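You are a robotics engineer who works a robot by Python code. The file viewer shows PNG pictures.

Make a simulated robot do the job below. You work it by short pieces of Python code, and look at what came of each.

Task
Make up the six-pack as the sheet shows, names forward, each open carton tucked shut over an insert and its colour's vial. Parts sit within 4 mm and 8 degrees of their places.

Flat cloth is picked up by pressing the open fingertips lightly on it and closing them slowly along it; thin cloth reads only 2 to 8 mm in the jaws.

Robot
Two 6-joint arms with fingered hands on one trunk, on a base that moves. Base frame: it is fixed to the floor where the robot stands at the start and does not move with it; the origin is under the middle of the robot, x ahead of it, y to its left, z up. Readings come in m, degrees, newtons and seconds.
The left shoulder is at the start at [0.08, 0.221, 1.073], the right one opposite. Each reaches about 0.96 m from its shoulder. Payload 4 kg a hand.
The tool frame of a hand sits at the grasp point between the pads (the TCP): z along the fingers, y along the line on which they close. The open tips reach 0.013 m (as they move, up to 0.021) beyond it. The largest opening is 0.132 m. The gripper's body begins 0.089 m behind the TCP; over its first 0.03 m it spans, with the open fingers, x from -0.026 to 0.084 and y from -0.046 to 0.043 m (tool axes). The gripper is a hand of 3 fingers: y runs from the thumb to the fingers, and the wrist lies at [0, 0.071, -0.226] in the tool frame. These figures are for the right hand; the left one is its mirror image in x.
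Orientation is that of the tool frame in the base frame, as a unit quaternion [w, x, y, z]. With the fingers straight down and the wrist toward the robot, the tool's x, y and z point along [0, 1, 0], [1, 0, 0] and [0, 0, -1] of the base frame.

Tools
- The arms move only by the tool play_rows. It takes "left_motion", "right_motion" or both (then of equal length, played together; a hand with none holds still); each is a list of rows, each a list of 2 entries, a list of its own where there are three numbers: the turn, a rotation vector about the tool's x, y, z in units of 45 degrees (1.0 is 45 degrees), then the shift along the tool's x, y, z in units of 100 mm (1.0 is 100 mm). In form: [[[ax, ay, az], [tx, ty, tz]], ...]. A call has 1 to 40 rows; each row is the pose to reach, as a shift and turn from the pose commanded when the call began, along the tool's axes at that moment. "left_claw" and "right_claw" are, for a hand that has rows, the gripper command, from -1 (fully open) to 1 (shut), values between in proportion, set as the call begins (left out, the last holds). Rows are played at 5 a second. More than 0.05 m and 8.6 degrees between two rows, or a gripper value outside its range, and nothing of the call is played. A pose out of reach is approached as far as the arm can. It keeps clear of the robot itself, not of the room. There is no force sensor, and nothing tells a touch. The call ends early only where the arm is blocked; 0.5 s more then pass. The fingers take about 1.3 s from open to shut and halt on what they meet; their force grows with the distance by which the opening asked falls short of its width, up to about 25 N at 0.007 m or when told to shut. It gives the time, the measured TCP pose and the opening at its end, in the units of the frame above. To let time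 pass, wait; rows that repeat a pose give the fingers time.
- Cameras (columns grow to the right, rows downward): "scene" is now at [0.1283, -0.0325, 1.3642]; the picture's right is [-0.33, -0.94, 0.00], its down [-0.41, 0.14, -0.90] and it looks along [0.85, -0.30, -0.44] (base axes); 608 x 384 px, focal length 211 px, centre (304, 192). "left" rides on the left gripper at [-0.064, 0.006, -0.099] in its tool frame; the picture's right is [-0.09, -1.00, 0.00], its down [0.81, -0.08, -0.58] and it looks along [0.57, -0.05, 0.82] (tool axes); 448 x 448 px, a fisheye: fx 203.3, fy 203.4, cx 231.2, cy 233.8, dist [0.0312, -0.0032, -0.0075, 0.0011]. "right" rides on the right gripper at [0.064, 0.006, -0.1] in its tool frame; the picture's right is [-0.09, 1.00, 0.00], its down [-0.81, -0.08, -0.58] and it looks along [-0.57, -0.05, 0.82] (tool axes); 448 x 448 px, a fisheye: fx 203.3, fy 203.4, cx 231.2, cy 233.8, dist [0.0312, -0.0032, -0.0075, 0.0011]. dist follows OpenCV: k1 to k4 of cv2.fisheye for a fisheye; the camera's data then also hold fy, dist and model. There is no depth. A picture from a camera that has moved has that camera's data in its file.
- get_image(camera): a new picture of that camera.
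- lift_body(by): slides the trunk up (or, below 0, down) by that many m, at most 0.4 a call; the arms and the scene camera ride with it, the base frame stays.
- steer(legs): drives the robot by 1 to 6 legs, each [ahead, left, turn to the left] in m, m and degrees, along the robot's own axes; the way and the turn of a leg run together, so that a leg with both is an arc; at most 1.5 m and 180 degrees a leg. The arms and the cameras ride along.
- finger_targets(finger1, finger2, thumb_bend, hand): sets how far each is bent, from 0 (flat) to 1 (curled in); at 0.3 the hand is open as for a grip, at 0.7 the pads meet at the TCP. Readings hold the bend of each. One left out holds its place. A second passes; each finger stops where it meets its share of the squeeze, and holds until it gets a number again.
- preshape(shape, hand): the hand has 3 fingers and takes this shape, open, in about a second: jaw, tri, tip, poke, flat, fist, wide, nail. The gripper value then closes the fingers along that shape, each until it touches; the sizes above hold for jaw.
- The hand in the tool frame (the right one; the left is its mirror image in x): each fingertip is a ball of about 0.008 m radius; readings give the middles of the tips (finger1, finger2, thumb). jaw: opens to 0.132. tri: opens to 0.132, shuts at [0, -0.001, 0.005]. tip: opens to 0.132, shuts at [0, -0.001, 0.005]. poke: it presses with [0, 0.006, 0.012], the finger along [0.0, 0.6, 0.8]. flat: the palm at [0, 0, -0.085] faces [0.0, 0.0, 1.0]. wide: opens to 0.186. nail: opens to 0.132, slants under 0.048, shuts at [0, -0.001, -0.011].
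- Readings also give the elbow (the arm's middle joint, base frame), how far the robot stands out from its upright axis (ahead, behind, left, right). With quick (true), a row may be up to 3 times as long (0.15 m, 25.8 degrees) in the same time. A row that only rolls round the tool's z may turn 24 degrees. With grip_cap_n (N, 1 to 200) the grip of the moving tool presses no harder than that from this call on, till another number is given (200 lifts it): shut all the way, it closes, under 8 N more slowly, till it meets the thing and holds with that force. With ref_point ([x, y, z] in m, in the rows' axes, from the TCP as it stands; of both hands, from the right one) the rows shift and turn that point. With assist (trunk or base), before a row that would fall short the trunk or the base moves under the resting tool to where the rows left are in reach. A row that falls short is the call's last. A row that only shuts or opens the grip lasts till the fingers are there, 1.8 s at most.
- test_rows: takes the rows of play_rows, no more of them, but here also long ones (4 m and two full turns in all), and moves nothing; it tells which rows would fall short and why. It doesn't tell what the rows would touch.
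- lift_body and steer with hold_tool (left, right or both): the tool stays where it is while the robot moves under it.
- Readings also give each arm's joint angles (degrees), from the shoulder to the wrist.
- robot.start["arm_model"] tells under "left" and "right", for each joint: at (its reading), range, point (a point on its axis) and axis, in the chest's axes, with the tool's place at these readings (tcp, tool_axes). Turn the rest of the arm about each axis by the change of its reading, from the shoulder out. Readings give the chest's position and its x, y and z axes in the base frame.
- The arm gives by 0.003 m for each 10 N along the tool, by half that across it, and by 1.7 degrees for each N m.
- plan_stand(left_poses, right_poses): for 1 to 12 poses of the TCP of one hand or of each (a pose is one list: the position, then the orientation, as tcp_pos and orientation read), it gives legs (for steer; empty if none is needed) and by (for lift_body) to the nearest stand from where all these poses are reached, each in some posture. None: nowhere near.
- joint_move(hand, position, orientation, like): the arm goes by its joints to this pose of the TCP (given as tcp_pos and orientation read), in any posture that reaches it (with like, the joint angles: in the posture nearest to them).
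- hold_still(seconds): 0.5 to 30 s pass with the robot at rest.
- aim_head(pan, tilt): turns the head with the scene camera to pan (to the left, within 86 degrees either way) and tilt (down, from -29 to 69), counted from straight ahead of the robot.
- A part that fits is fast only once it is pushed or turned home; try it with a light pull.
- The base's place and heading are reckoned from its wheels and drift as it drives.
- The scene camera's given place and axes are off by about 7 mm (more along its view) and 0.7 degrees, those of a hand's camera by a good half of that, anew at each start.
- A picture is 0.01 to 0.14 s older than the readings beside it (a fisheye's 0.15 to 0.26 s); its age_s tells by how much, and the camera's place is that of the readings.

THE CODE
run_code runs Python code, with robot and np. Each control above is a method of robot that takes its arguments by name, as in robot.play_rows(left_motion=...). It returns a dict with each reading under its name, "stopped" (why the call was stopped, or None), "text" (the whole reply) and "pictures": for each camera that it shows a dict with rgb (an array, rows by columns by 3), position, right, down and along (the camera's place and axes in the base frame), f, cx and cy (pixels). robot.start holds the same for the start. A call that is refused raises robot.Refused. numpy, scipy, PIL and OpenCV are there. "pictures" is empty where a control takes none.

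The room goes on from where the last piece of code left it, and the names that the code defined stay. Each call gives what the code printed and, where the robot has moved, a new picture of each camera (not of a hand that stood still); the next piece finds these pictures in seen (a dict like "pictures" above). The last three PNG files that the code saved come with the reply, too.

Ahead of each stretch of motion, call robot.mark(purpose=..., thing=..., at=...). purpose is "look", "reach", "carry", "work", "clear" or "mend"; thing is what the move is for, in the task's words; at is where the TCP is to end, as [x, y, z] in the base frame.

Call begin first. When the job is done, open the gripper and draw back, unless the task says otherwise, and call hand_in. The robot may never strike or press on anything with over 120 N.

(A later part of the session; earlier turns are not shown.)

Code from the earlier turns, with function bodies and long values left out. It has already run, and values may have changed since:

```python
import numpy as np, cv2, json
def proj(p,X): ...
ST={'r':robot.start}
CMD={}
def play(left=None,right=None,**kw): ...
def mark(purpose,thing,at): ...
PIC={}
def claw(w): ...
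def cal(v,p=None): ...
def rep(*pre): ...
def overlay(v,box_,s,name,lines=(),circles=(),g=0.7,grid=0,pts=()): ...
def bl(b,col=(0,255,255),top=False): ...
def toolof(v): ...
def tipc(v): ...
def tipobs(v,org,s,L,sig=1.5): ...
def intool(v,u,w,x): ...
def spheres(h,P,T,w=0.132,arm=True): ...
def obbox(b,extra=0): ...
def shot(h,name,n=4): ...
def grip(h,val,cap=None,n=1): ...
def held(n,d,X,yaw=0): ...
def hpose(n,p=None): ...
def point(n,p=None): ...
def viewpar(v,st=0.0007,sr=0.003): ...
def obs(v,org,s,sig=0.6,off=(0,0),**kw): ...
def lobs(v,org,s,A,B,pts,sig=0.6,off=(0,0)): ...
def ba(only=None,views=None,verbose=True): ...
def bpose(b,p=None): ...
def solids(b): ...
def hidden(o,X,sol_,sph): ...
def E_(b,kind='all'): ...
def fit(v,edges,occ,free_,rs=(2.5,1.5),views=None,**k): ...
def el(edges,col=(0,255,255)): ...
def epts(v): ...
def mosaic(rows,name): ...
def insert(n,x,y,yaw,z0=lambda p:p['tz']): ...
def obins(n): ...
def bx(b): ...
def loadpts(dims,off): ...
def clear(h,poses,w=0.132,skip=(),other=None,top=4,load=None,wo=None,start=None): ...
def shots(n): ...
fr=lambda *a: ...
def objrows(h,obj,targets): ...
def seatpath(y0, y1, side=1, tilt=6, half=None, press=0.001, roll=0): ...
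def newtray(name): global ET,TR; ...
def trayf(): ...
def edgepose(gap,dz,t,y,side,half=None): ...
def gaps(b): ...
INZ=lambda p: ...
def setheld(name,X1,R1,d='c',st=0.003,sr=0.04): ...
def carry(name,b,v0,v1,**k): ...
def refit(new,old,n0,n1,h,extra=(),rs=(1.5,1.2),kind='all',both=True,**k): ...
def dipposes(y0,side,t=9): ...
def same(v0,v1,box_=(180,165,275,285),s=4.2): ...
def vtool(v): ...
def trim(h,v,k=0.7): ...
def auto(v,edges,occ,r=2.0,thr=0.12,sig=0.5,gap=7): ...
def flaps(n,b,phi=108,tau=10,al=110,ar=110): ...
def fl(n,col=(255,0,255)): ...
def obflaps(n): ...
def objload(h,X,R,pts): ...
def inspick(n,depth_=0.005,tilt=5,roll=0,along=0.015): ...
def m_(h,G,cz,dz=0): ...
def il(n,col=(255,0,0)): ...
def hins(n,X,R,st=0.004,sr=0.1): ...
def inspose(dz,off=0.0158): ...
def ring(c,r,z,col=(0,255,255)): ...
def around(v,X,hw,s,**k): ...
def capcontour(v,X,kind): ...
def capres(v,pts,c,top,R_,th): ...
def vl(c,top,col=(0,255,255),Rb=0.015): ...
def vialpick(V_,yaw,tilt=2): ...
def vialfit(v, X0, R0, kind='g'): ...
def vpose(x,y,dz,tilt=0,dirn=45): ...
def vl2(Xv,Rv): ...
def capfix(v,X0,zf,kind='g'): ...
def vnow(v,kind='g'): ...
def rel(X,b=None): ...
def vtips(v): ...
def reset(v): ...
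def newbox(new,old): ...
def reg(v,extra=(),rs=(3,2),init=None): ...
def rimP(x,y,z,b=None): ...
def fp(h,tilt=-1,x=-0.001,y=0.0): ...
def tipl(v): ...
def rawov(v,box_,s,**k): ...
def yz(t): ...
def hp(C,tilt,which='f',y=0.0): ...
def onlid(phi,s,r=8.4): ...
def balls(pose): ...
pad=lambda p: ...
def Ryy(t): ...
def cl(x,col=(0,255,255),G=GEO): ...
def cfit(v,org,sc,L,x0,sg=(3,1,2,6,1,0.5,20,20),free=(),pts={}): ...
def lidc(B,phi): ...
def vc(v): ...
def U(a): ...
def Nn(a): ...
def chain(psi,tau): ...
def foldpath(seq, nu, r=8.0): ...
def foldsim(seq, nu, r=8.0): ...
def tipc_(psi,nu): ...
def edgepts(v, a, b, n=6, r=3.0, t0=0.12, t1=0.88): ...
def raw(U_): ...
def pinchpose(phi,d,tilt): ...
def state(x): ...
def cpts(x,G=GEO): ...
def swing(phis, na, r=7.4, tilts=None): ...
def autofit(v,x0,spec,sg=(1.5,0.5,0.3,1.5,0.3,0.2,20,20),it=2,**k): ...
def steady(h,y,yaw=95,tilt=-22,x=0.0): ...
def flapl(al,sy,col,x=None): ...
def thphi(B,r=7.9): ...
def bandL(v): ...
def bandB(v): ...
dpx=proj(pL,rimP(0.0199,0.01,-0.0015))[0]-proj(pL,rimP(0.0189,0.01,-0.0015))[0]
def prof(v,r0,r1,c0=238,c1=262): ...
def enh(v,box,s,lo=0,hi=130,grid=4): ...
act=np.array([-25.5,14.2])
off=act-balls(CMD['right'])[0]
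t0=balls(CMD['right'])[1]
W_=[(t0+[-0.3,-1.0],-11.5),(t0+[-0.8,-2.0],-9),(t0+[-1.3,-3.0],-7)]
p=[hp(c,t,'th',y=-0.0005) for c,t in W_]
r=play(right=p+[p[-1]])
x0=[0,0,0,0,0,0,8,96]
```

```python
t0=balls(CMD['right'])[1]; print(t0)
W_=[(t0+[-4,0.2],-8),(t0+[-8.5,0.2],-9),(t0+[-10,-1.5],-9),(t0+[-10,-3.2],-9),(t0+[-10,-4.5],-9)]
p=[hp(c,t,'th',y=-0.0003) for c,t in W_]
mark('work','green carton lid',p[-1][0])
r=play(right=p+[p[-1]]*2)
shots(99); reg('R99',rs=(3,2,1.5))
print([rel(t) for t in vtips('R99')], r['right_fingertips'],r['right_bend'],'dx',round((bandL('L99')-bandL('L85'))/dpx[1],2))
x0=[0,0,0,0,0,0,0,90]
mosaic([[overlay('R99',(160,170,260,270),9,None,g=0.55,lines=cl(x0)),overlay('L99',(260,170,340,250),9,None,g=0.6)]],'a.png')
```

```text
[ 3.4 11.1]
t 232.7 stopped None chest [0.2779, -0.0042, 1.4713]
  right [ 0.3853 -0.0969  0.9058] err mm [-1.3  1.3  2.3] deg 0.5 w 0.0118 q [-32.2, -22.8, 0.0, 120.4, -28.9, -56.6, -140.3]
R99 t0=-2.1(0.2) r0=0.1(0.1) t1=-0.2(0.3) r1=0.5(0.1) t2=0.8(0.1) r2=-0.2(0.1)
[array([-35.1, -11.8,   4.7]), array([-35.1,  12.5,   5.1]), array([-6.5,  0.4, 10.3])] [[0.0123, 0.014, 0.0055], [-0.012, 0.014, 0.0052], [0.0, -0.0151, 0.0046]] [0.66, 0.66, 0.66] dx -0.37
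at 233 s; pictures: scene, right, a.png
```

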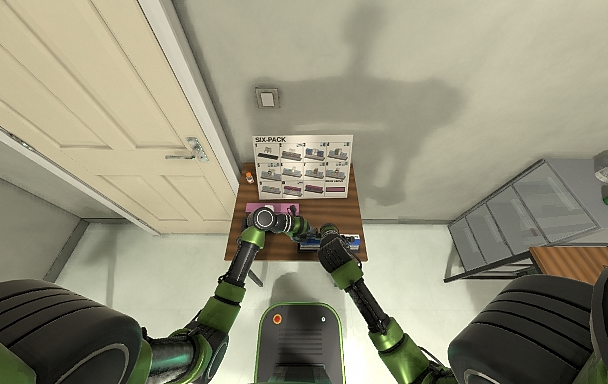

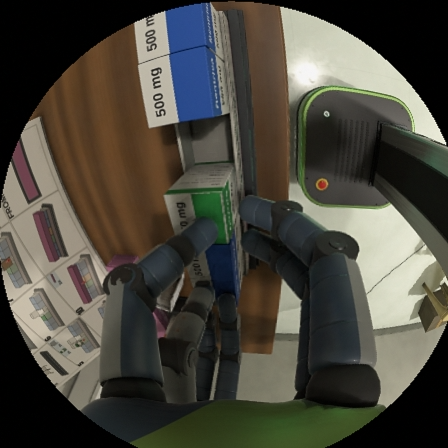

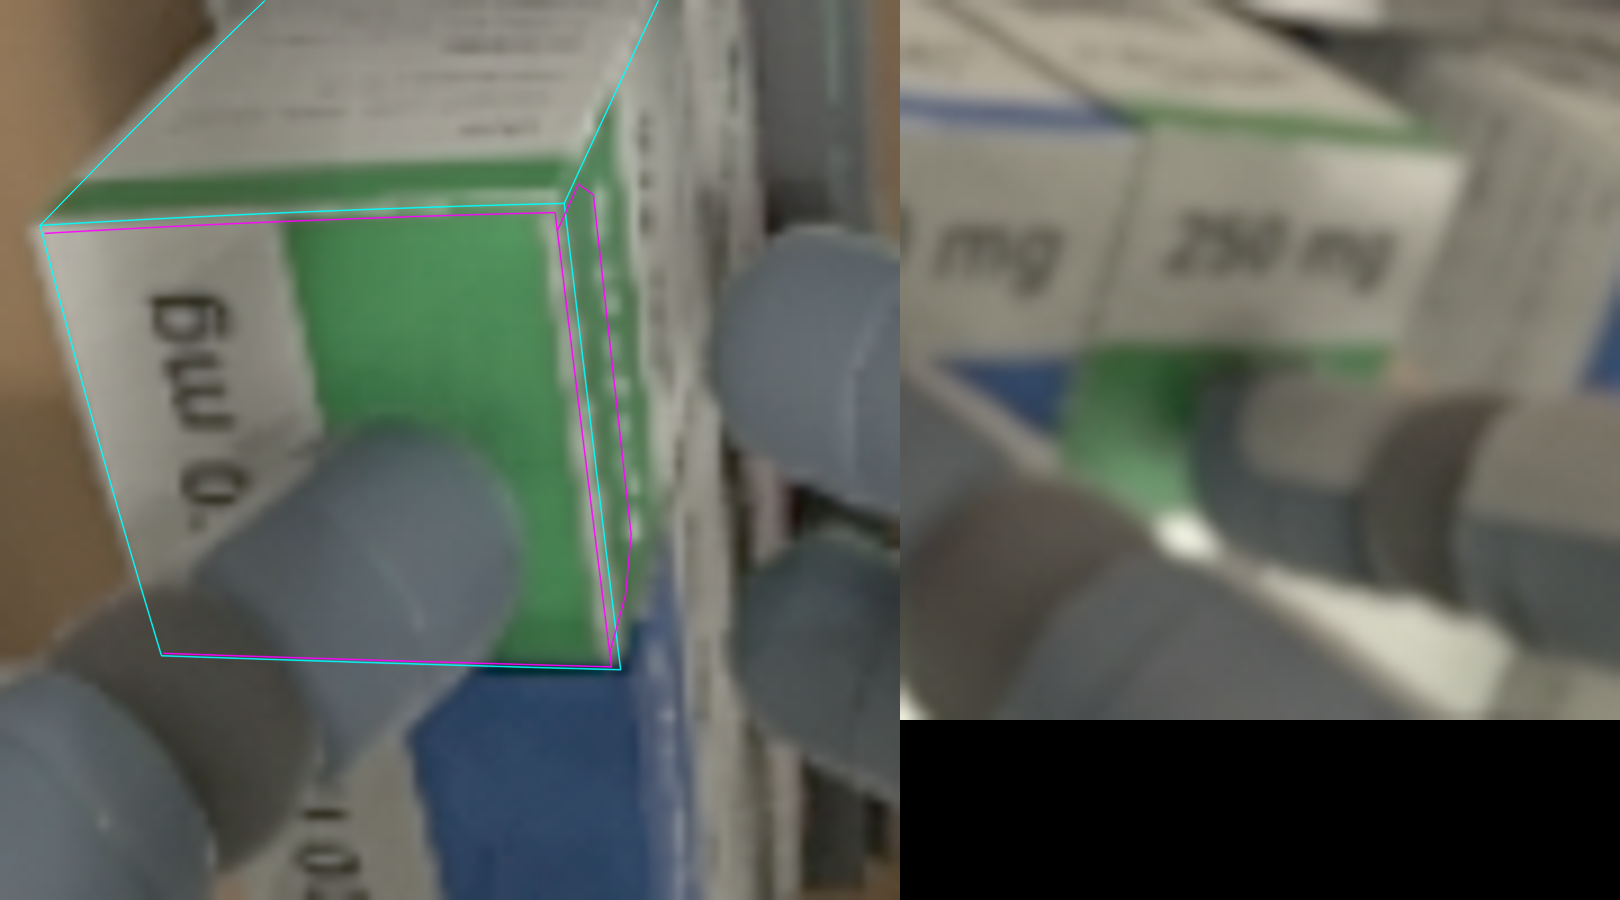

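```python
ims=[overlay(v,(268,178,332,236),9,None,g=0.55,grid=4) for v in('L94','L98','L99')]
u=[proj(cal(v),rimP(-0.008,-0.019,0))[0].astype(int) for v in('R94','R98','R99')]
im2=[overlay(v,(c[0]-18,c[1]-12,c[0]+14,c[1]+12),18,None,g=0.55) for v,c in zip(('R94','R98','R99'),u)]
mosaic([ims,im2],'a.png')
def rowL(v,c0=293,c1=297):
    a=PIC[v]['rgb'].astype(float); g=(a[...,1]-(a[...,0]+a[...,2])/2)[200:216,c0:c1].mean(1); return np.round(g)
for v in('L94','L98','L99'): print(v,rowL(v,289,293))
```

```text
L94 [ 5.  5.  6.  6.  6.  7. 11. 18. 30. 43. 50. 53. 54. 53. 53. 52.]
L98 [ 4.  4.  4.  5.  4.  5.  7. 11. 18. 27. 33. 38. 41. 43. 44. 46.]
L99 [ 5.  5.  5.  6.  5.  6.  7. 11. 16. 20. 21. 20. 19. 18. 18. 18.]
at 233 s; pictures: a.png
```

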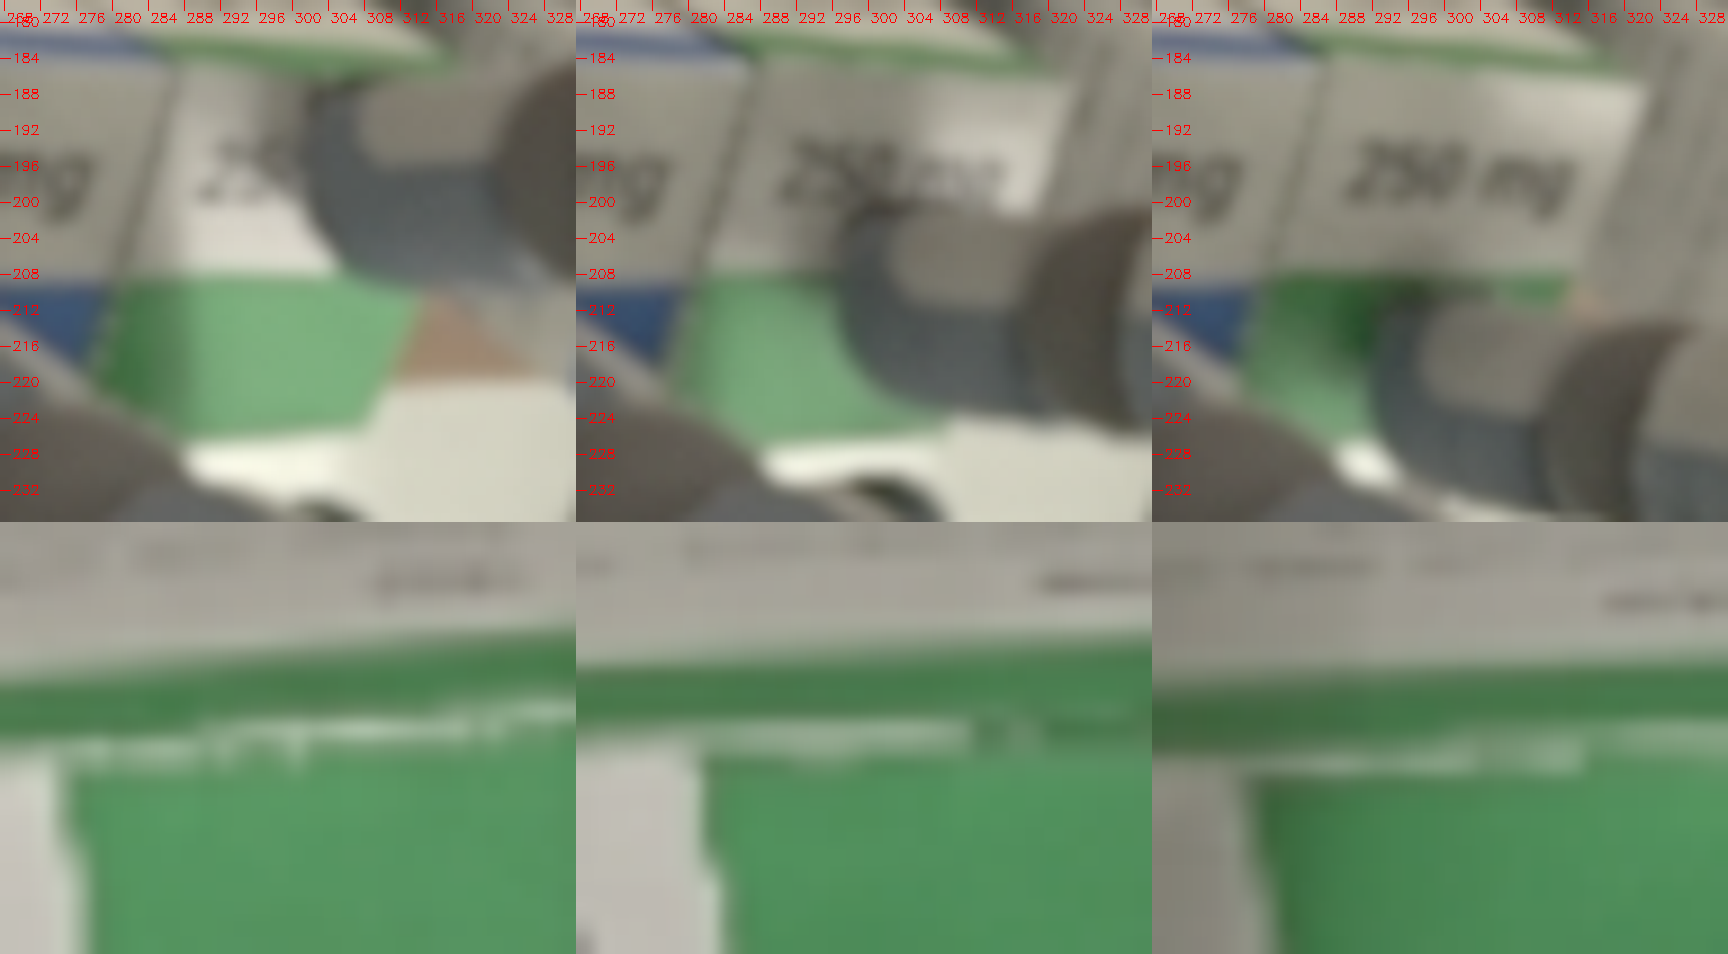

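```python
t0=balls(CMD['right'])[1]; print(t0)
p=[hp(t0+[0,d],-9,'th',y=-0.0003) for d in(2,4,5.5,6.8)]
mark('clear','green carton lid',p[-1][0])
r=play(right=p+[p[-1]])
shots(100); reg('R100',rs=(3,2,1.5))
print([rel(t) for t in vtips('R100')], r['right_fingertips'],r['right_bend'],'dx',round((bandL('L100')-bandL('L85'))/dpx[1],2))
mosaic([[overlay('R100',(160,170,260,270),9,None,g=0.55),overlay('L100',(260,170,340,250),9,None,g=0.6,grid=4)]],'a.png')
```

```text
[-6.6  6.6]
t 234.1 stopped None chest [0.2785, -0.0043, 1.4712]
  right [ 0.3846 -0.0969  0.9098] err mm [-2.   1.3 -0.5] deg 0.5 w 0.0129 q [-32.2, -22.7, 0.0, 120.9, -28.3, -57.5, -140.9]
R100 t0=-2.2(0.2) r0=0.1(0.1) t1=-0.4(0.3) r1=0.3(0.1) t2=-0.0(0.2) r2=0.0(0.1)
[array([-36.4, -11.3,   7. ]), array([-36.3,  13. ,   7.4]), array([-7.4,  1. , 12.6])] [[0.0123, 0.014, 0.0055], [-0.012, 0.014, 0.0052], [-0.0002, -0.0154, 0.0044]] [0.66, 0.66, 0.66] dx -0.19
at 234 s; pictures: scene, a.png
```

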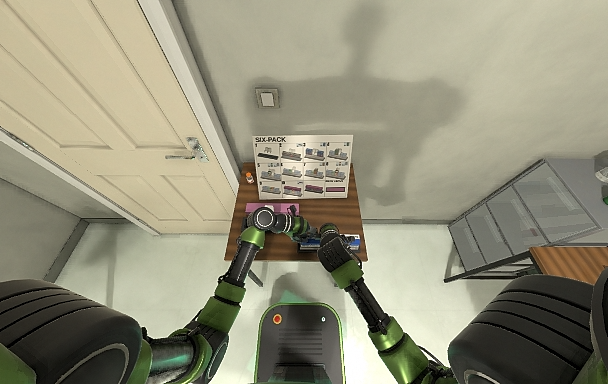

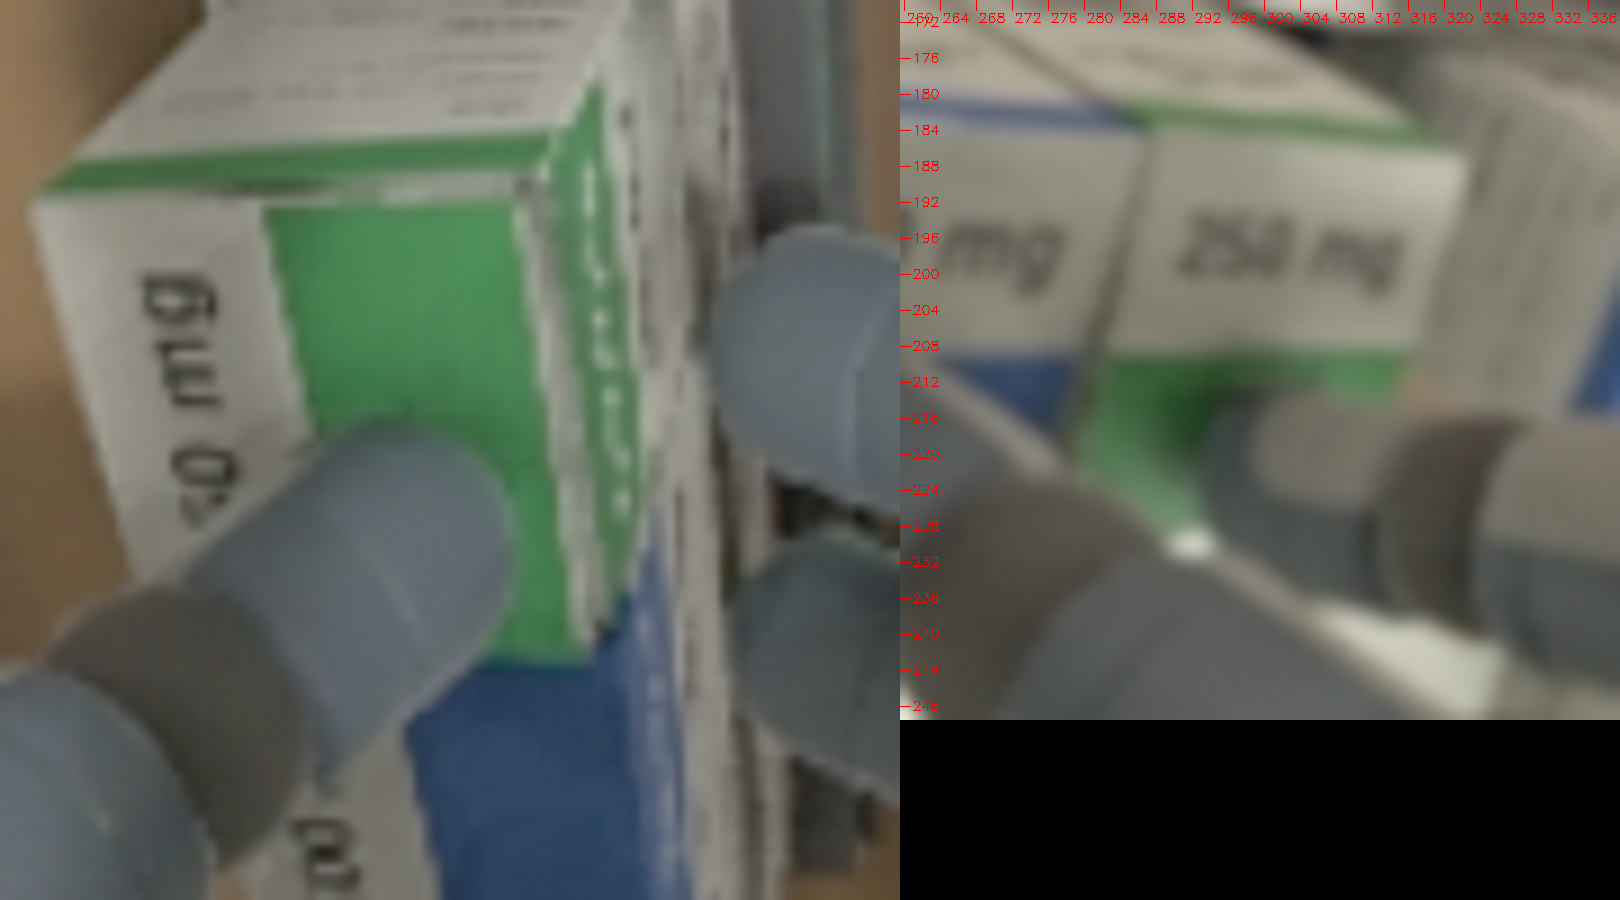

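```python
t0=balls(CMD['right'])[1]; print(t0)
W_=[(t0+[-3,0.2],-8),(t0+[-5.5,-1],-7),(t0+[-6,-4],-7),(t0+[-6,-7],-7),(t0+[-6,-9.3],-7)]
p=[hp(c,t,'th',y=-0.0008) for c,t in W_]
mark('work','green carton lid',p[-1][0])
r=play(right=p+[p[-1]])
shots(101); reg('R101',rs=(3,2,1.5))
print([rel(t) for t in vtips('R101')], r['right_fingertips'],r['right_bend'],'dx',round((bandL('L101')-bandL('L85'))/dpx[1],2))
mosaic([[overlay('R101',(155,170,255,270),9,None,g=0.55),overlay('L101',(260,170,340,250),9,None,g=0.6,grid=4)]],'a.png')
```

```text
[-6.6 13.4]
t 235.5 stopped None chest [0.2778, -0.0041, 1.4714]
  right [ 0.3801 -0.0964  0.9078] err mm [-0.6  2.3  6.3] deg 0.6 w 0.0136 q [-32.0, -22.5, 0.0, 120.7, -27.1, -58.5, -141.7]
R101 t0=-2.4(0.2) r0=0.2(0.1) t1=0.7(0.3) r1=0.5(0.1) t2=0.9(0.2) r2=-0.1(0.1)
[array([-41.2, -11.5,   4.9]), array([-41.1,  12.8,   5.3]), array([-13.5,   1. ,  10.9])] [[0.0123, 0.014, 0.0055], [-0.012, 0.014, 0.0052], [-0.0004, -0.0142, 0.0031]] [0.66, 0.66, 0.66] dx -0.39
at 236 s; pictures: scene, right, a.png
```

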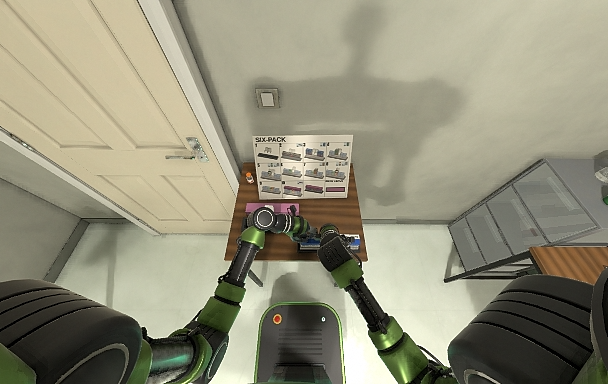

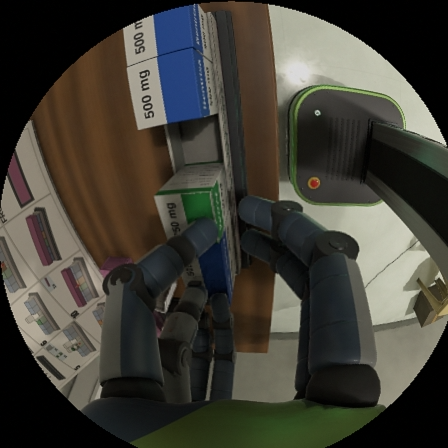

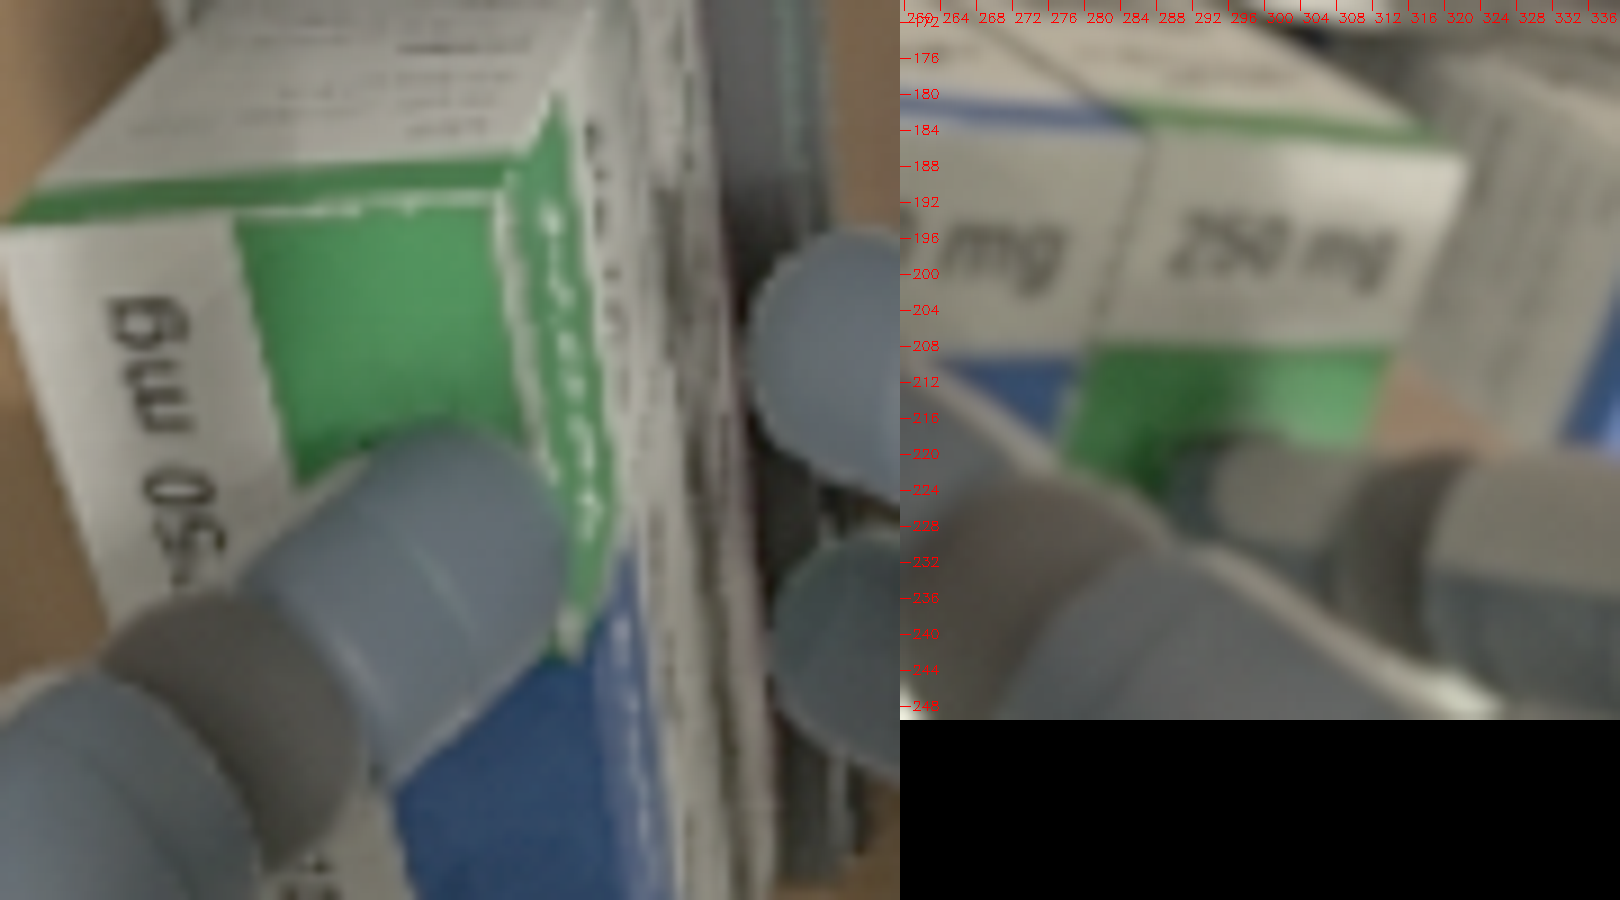

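```python
r=robot.hold_still(seconds=2.5); ST['r']=r
t0=balls(CMD['right'])[1]; print(t0)
p=[hp(t0+[0,d],-7,'th',y=-0.0008) for d in(2.5,5,7,8.5,9.6)]
mark('clear','green carton lid',p[-1][0])
r=play(right=p+[p[-1]])
shots(102); reg('R102',rs=(3,2,1.5))
print([rel(t) for t in vtips('R102')], r['right_fingertips'],r['right_bend'],'dx',round((bandL('L102')-bandL('L85'))/dpx[1],2))
mosaic([[overlay('R102',(155,170,255,270),9,None,g=0.55),overlay('L102',(260,170,340,250),9,None,g=0.6,grid=4)]],'a.png')
```

```text
[-12.6   4.1]
t 239.7 stopped None chest [0.277, -0.0043, 1.4716]
  right [ 0.378  -0.0981  0.9116] err mm [-2.7  0.6  0.5] deg 0.4 w 0.0119 q [-31.8, -22.5, 0.0, 121.8, -26.3, -59.8, -142.6]
R102 t0=-1.2(0.2) r0=0.2(0.1) t1=-1.4(0.3) r1=0.4(0.1) t2=0.2(0.2) r2=-0.2(0.1)
[array([-41.8, -11.8,   8.6]), array([-41.7,  12.5,   9. ]), array([-12.1,   0.4,  13.7])] [[0.0123, 0.014, 0.0055], [-0.012, 0.014, 0.0052], [0.0, -0.016, 0.0039]] [0.66, 0.66, 0.66] dx 0.06
at 240 s; pictures: scene, right, a.png
```

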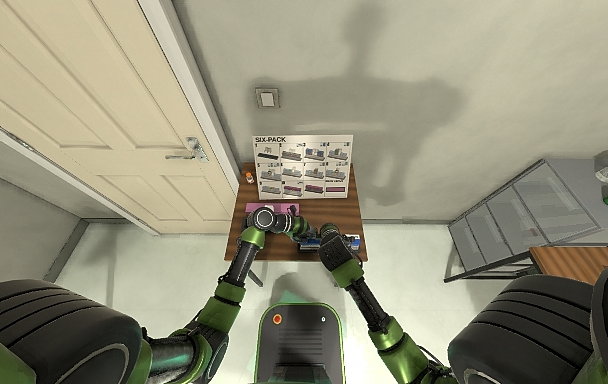

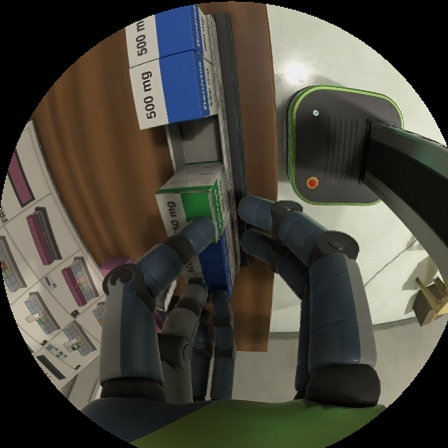

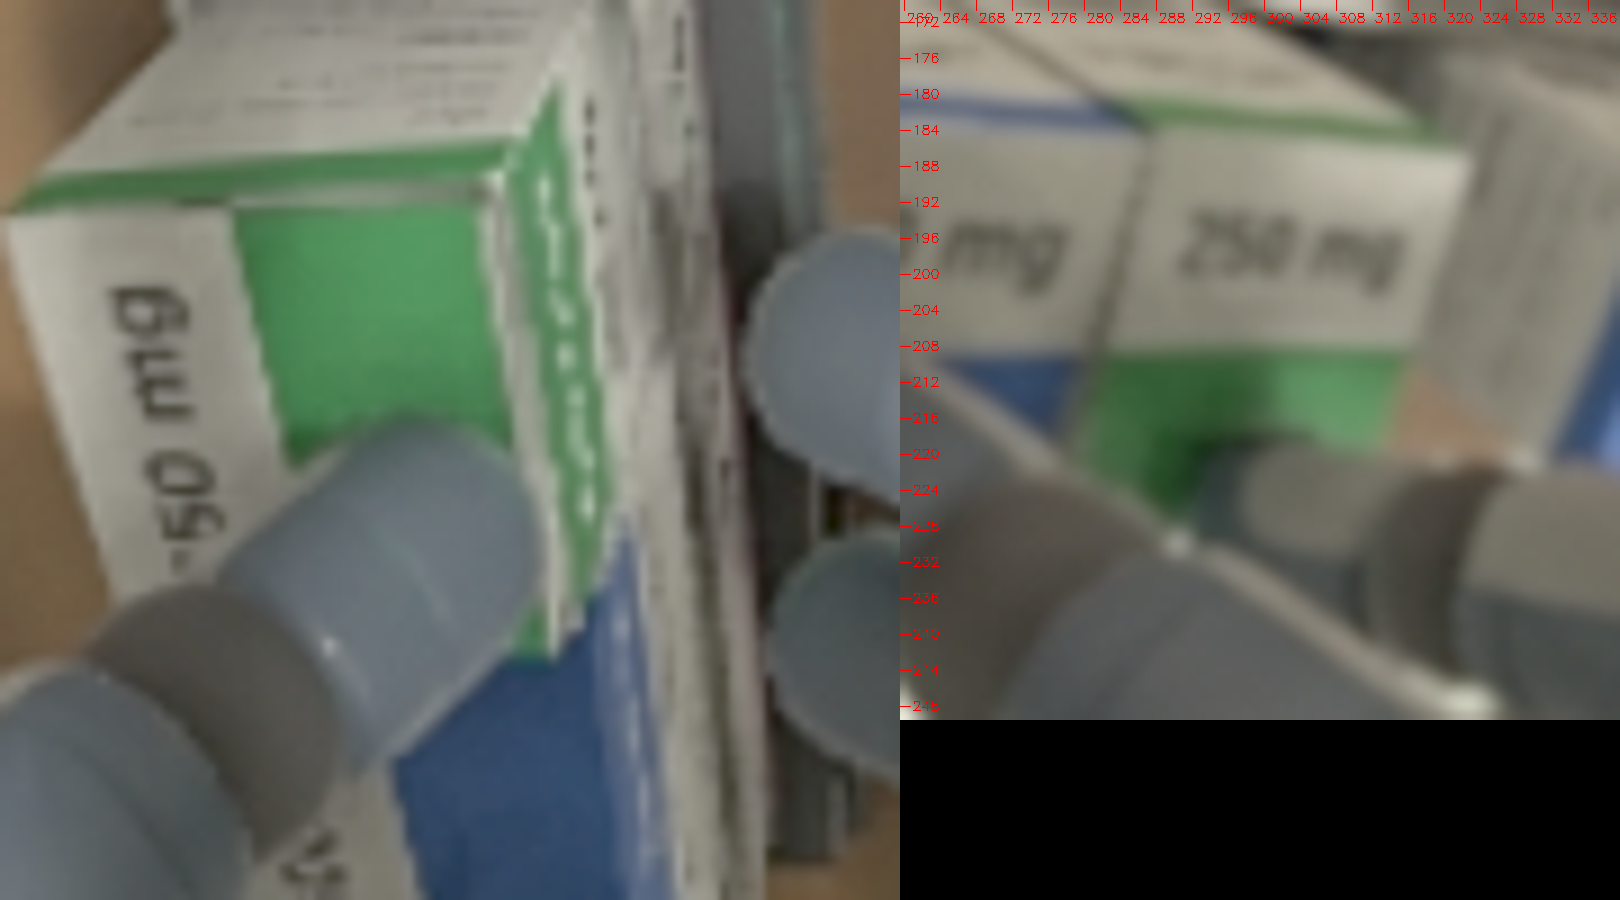

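```python
t0=balls(CMD['right'])[1]; print(t0)
p=[hp(t0+[0.5*i,d],-7,'th',y=-0.0008) for i,d in enumerate((1.2,2.4,3.5))]
r=play(right=p+[p[-1]])
shots(103); reg('R103',rs=(3,2,1.5))
print([rel(t) for t in vtips('R103')], r['right_fingertips'],r['right_bend'],'dx',round((bandL('L103')-bandL('L85'))/dpx[1],2))
mosaic([[overlay('R103',(155,170,255,270),9,None,g=0.55),overlay('L103',(260,170,340,250),9,None,g=0.6,grid=4)]],'a.png')
```

```text
[-12.6  13.7]
t 240.6 stopped None chest [0.277, -0.0042, 1.4716]
  right [ 0.3798 -0.098   0.9162] err mm [-1.8  0.7  1.6] deg 0.4 w 0.0118 q [-31.4, -22.3, 0.0, 122.3, -25.8, -60.3, -143.3]
R103 t0=-2.4(0.2) r0=0.2(0.1) t1=-0.4(0.3) r1=0.2(0.1) t2=0.0(0.2) r2=-0.2(0.1)
[array([-41.2, -12.2,  13.1]), array([-41.2,  12.1,  13.5]), array([-11.6,  -0.1,  18.3])] [[0.0123, 0.014, 0.0055], [-0.012, 0.014, 0.0052], [0.0, -0.016, 0.0039]] [0.66, 0.66, 0.66] dx 0.03
at 241 s; pictures: scene, right, a.png
```

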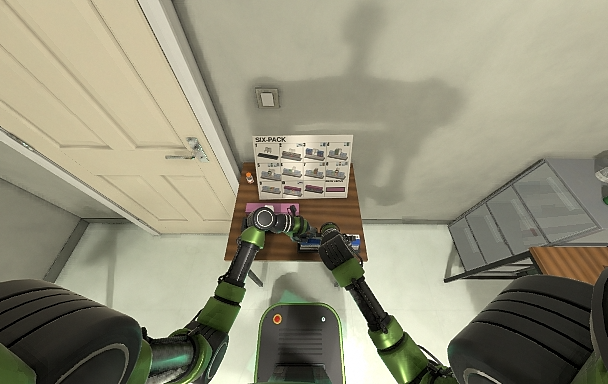

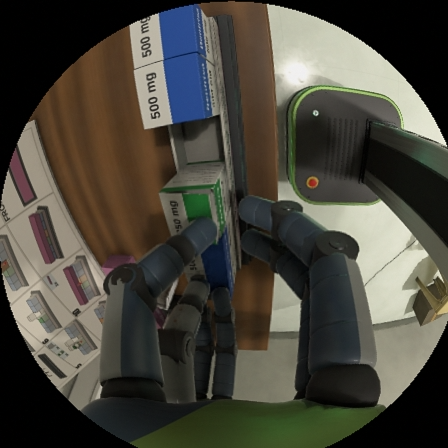

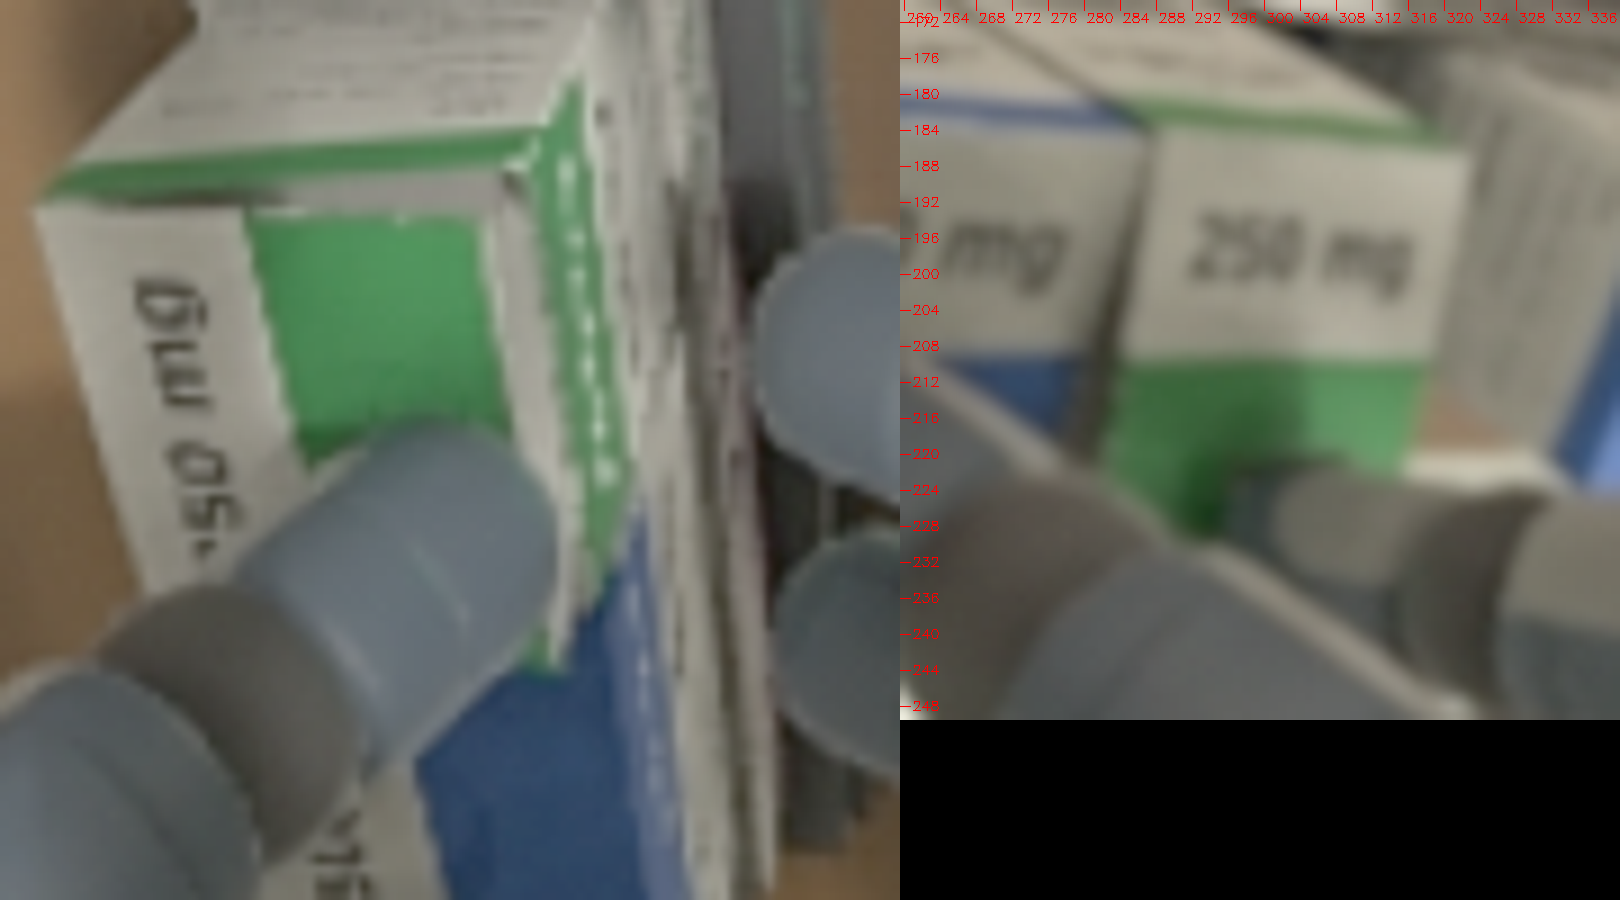

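```python
TIP={'f':np.array([0.0190,0.0052]),'th':np.array([-0.0198,0.0042])}
off=np.array([-0.3,0.8])
W_=[((-43,13.3),-12),((-39,13),-17),((-34.5,12),-21),((-30,11),-24)]
p=[hp(np.array(c)-off,t,'f',y=-0.0003) for c,t in W_]
for q in p: print(balls(q)[0]+off,balls(q)[1]+off, round(thphi(balls(q)[1]+off,8.9),1))
clear('right',p,w=0.022,skip=('table',))
mark('mend','green carton tuck flap',p[-1][0])
r=play(right=p+[p[-1]],right_claw=claw(0.022))
shots(104); reg('R104',rs=(3,2,1.5))
print([rel(t) for t in vtips('R104')], r['right_fingertips'],r['right_bend'],'dx',round((bandL('L104')-bandL('L85'))/dpx[1],2))
x0=[0,0,0,0,0,0,45,99]
mosaic([[overlay('R104',(170,165,270,265),9,None,g=0.55,lines=cl(x0)),overlay('L104',(260,170,350,260),9,None,g=0.6,grid=4)]],'a.png')
```

```text
[-43.   13.3] [-5.3 22.3] 26.8
[-39.  13.] [-2.2 25.3] 34.5
[-34.5  12. ] [ 1.4 26.8] 40.8
[-30.  11.] [ 5.  27.7] 46.8
right rows 4 step 0.004 5.0 margin 25 dq 7 | s3c 7mm r3 f; s2 9mm r3 f; OTHER 21mm r1 th/th; s1b 40mm r3 f
t 241.8 stopped None chest [0.2767, -0.0044, 1.4716]
  right [ 0.3927 -0.0974  0.9176] err mm [-1.7  0.8  0.1] deg 0.5 w 0.021 q [-38.7, -28.3, 0.0, 119.9, -50.9, -46.5, -119.9]
R104 t0=-1.2(0.2) r0=0.1(0.1) t1=-1.2(0.2) r1=0.4(0.1) t2=0.1(0.2) r2=-0.2(0.1)
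[array([-30.6, -12.7,   9.9]), array([-30.5,  12.8,   9.9]), array([ 3.8, -0.5, 26.1])] [[0.0123, 0.0184, 0.005], [-0.0132, 0.0185, 0.0051], [-0.0001, -0.0195, 0.0042]] [0.63, 0.63, 0.64] dx 0.09
at 242 s; pictures: scene, right, a.png
```

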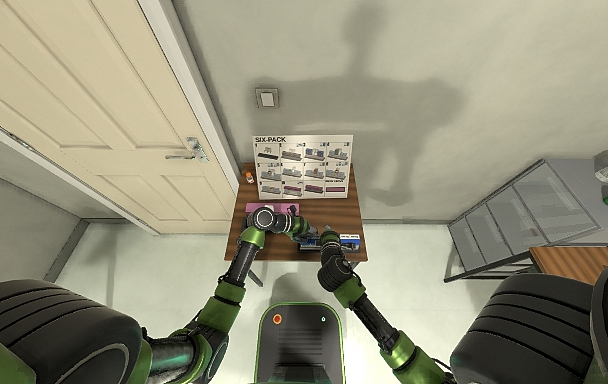

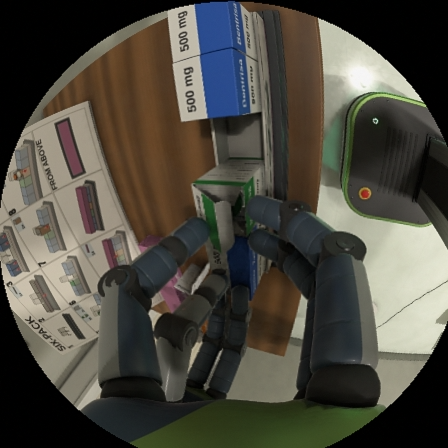

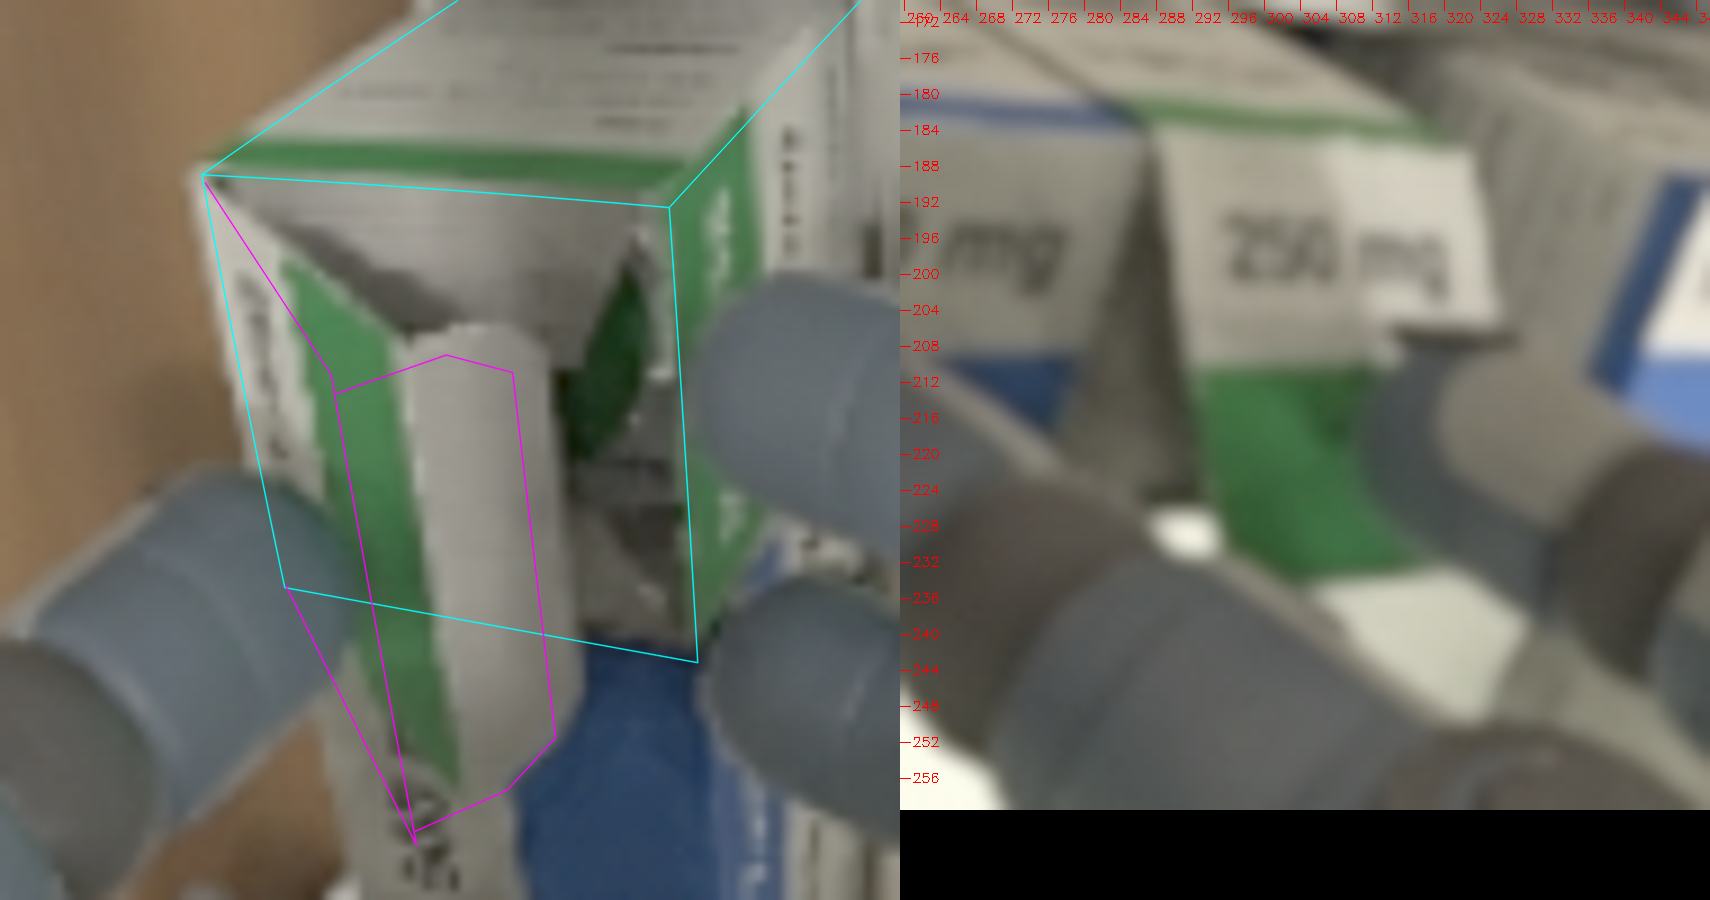

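```python
x,B=cfit('R104',(170,165),9,{'BRT-FRT':[(230,168),(450,180),(650,193)],'FRT-FRB':[(700,160),(740,115)],'FRT-FLT':[(672,240),(682,420),(692,600)],'eL-eR':[(392,350),(425,560),(462,770)],'hR-eR':[(215,190),(288,252),(380,325)],'hR-hL':[(200,220),(238,420)],'tL-tR':[(550,380),(568,540),(584,670)]},[0,0,0,0,0,0,38,100],sg=(3,1,0.7,1.5,1,0.5,20,20))
P=cpts(x)[0]; print({k:rel(P[k]) for k in('eR','tR','hR','FRT')},thphi(B[2][[0,2]],8.9))
reg('L104',init='L91')
L=[]
for al,col in((0,(255,0,0)),(15,(255,255,0)),(30,(0,255,0))): L+=flapl(al,-1,col,x)+flapl(al,1,col,x)
mosaic([[overlay('R104',(170,165,270,265),9,None,g=0.55,lines=cl(x)+L),overlay('L104',(260,170,350,260),9,None,g=0.5,lines=cl(x)+L)]],'a.png')
```

```text
dx=0.2(0.4) dy=-1.0(0.4) dz=0.5(0.6) pitch=-1.2(0.9) yaw=-0.1(0.4) roll=0.2(0.4) phi=39.0(0.7) tau=104.4(1.7) {}
balls in carton frame [[-30.5, -11.9, 10.1], [-30.6, 13.6, 10.0], [4.2, 0.6, 25.5]]
{'eR': array([-10.6, -19.6,  23.6]), 'tR': array([-15.2, -15.5,  12.8]), 'hR': array([ 18.5, -19.7,   1.1]), 'FRT': array([-18.9, -19.9,  -0. ])} 42.495424258446214
L104 t0=-1.9(0.2) r0=0.7(0.1) t1=1.3(0.3) r1=0.2(0.1) t2=-0.4(0.3) r2=-0.1(0.1)
at 242 s; pictures: a.png
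```

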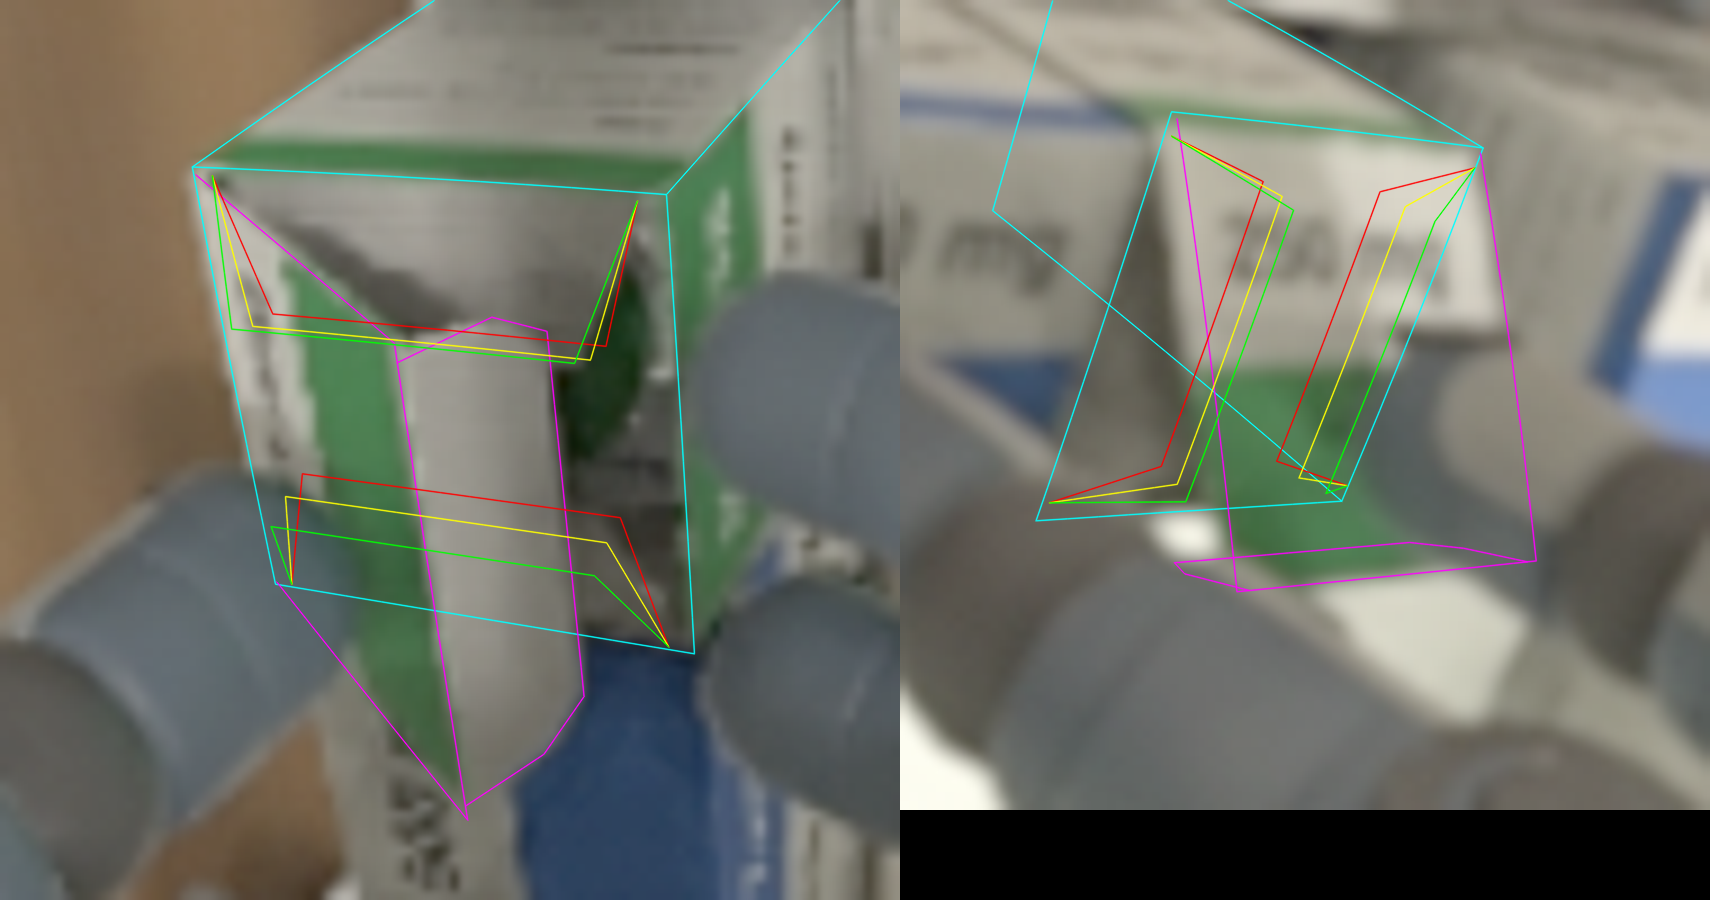

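```python
TIP={'f':np.array([0.0186,0.0051]),'th':np.array([-0.0195,0.0042])}
off=np.array([-30.5,10.0])-balls(CMD['right'])[0]; print(off)
W_=[((-27.5,9.7),-25.5),((-24.5,9.2),-27)]
p=[hp(np.array(c)-off,t,'f',y=-0.0008) for c,t in W_]
for q in p: print(balls(q)[0]+off,balls(q)[1]+off, round(thphi(balls(q)[1]+off,8.9),1))
clear('right',p,w=0.022,skip=('table',))
r=play(right=p+[p[-1]])
shots(105); reg('R105',rs=(3,2,1.5))
print([rel(t) for t in vtips('R105')], r['right_fingertips'],r['right_bend'],'dx',round((bandL('L105')-bandL('L85'))/dpx[1],2))
x0=[0,-0.5,0.3,0,0,0,42,103]
mosaic([[overlay('R105',(175,165,275,265),9,None,g=0.55,lines=cl(x0)),overlay('L105',(260,170,350,260),9,None,g=0.6,grid=4)]],'a.png')
```

```text
[-1.1 -0.5]
[-27.5   9.7] [ 6.5 26.9] 48.0
[-24.5   9.2] [ 9.  27.3] 52.5
right rows 2 step 0.003 1.5 margin 28 dq 3 | s3c 3mm r1 f; s2 5mm r1 f; OTHER 23mm r0 th/th; s1b 39mm r1 f
t 242.7 stopped None chest [0.2768, -0.0043, 1.4716]
  right [ 0.3985 -0.0986  0.9163] err mm [-1.2  0.1 -1.2] deg 0.6 w 0.021 q [-39.3, -28.6, 0.0, 118.9, -55.7, -44.9, -115.5]
R105 t0=-0.8(0.2) r0=0.1(0.1) t1=-1.3(0.2) r1=0.2(0.1) t2=0.9(0.2) r2=-0.2(0.1)
[array([-24.2, -12.7,   9.4]), array([-24.2,  12.8,   9.4]), array([ 9.3, -0.5, 27.3])] [[0.0123, 0.0184, 0.005], [-0.0132, 0.0185, 0.0051], [-0.0001, -0.0195, 0.0042]] [0.63, 0.63, 0.64] dx 0.14
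at 243 s; pictures: scene, right, a.png
```

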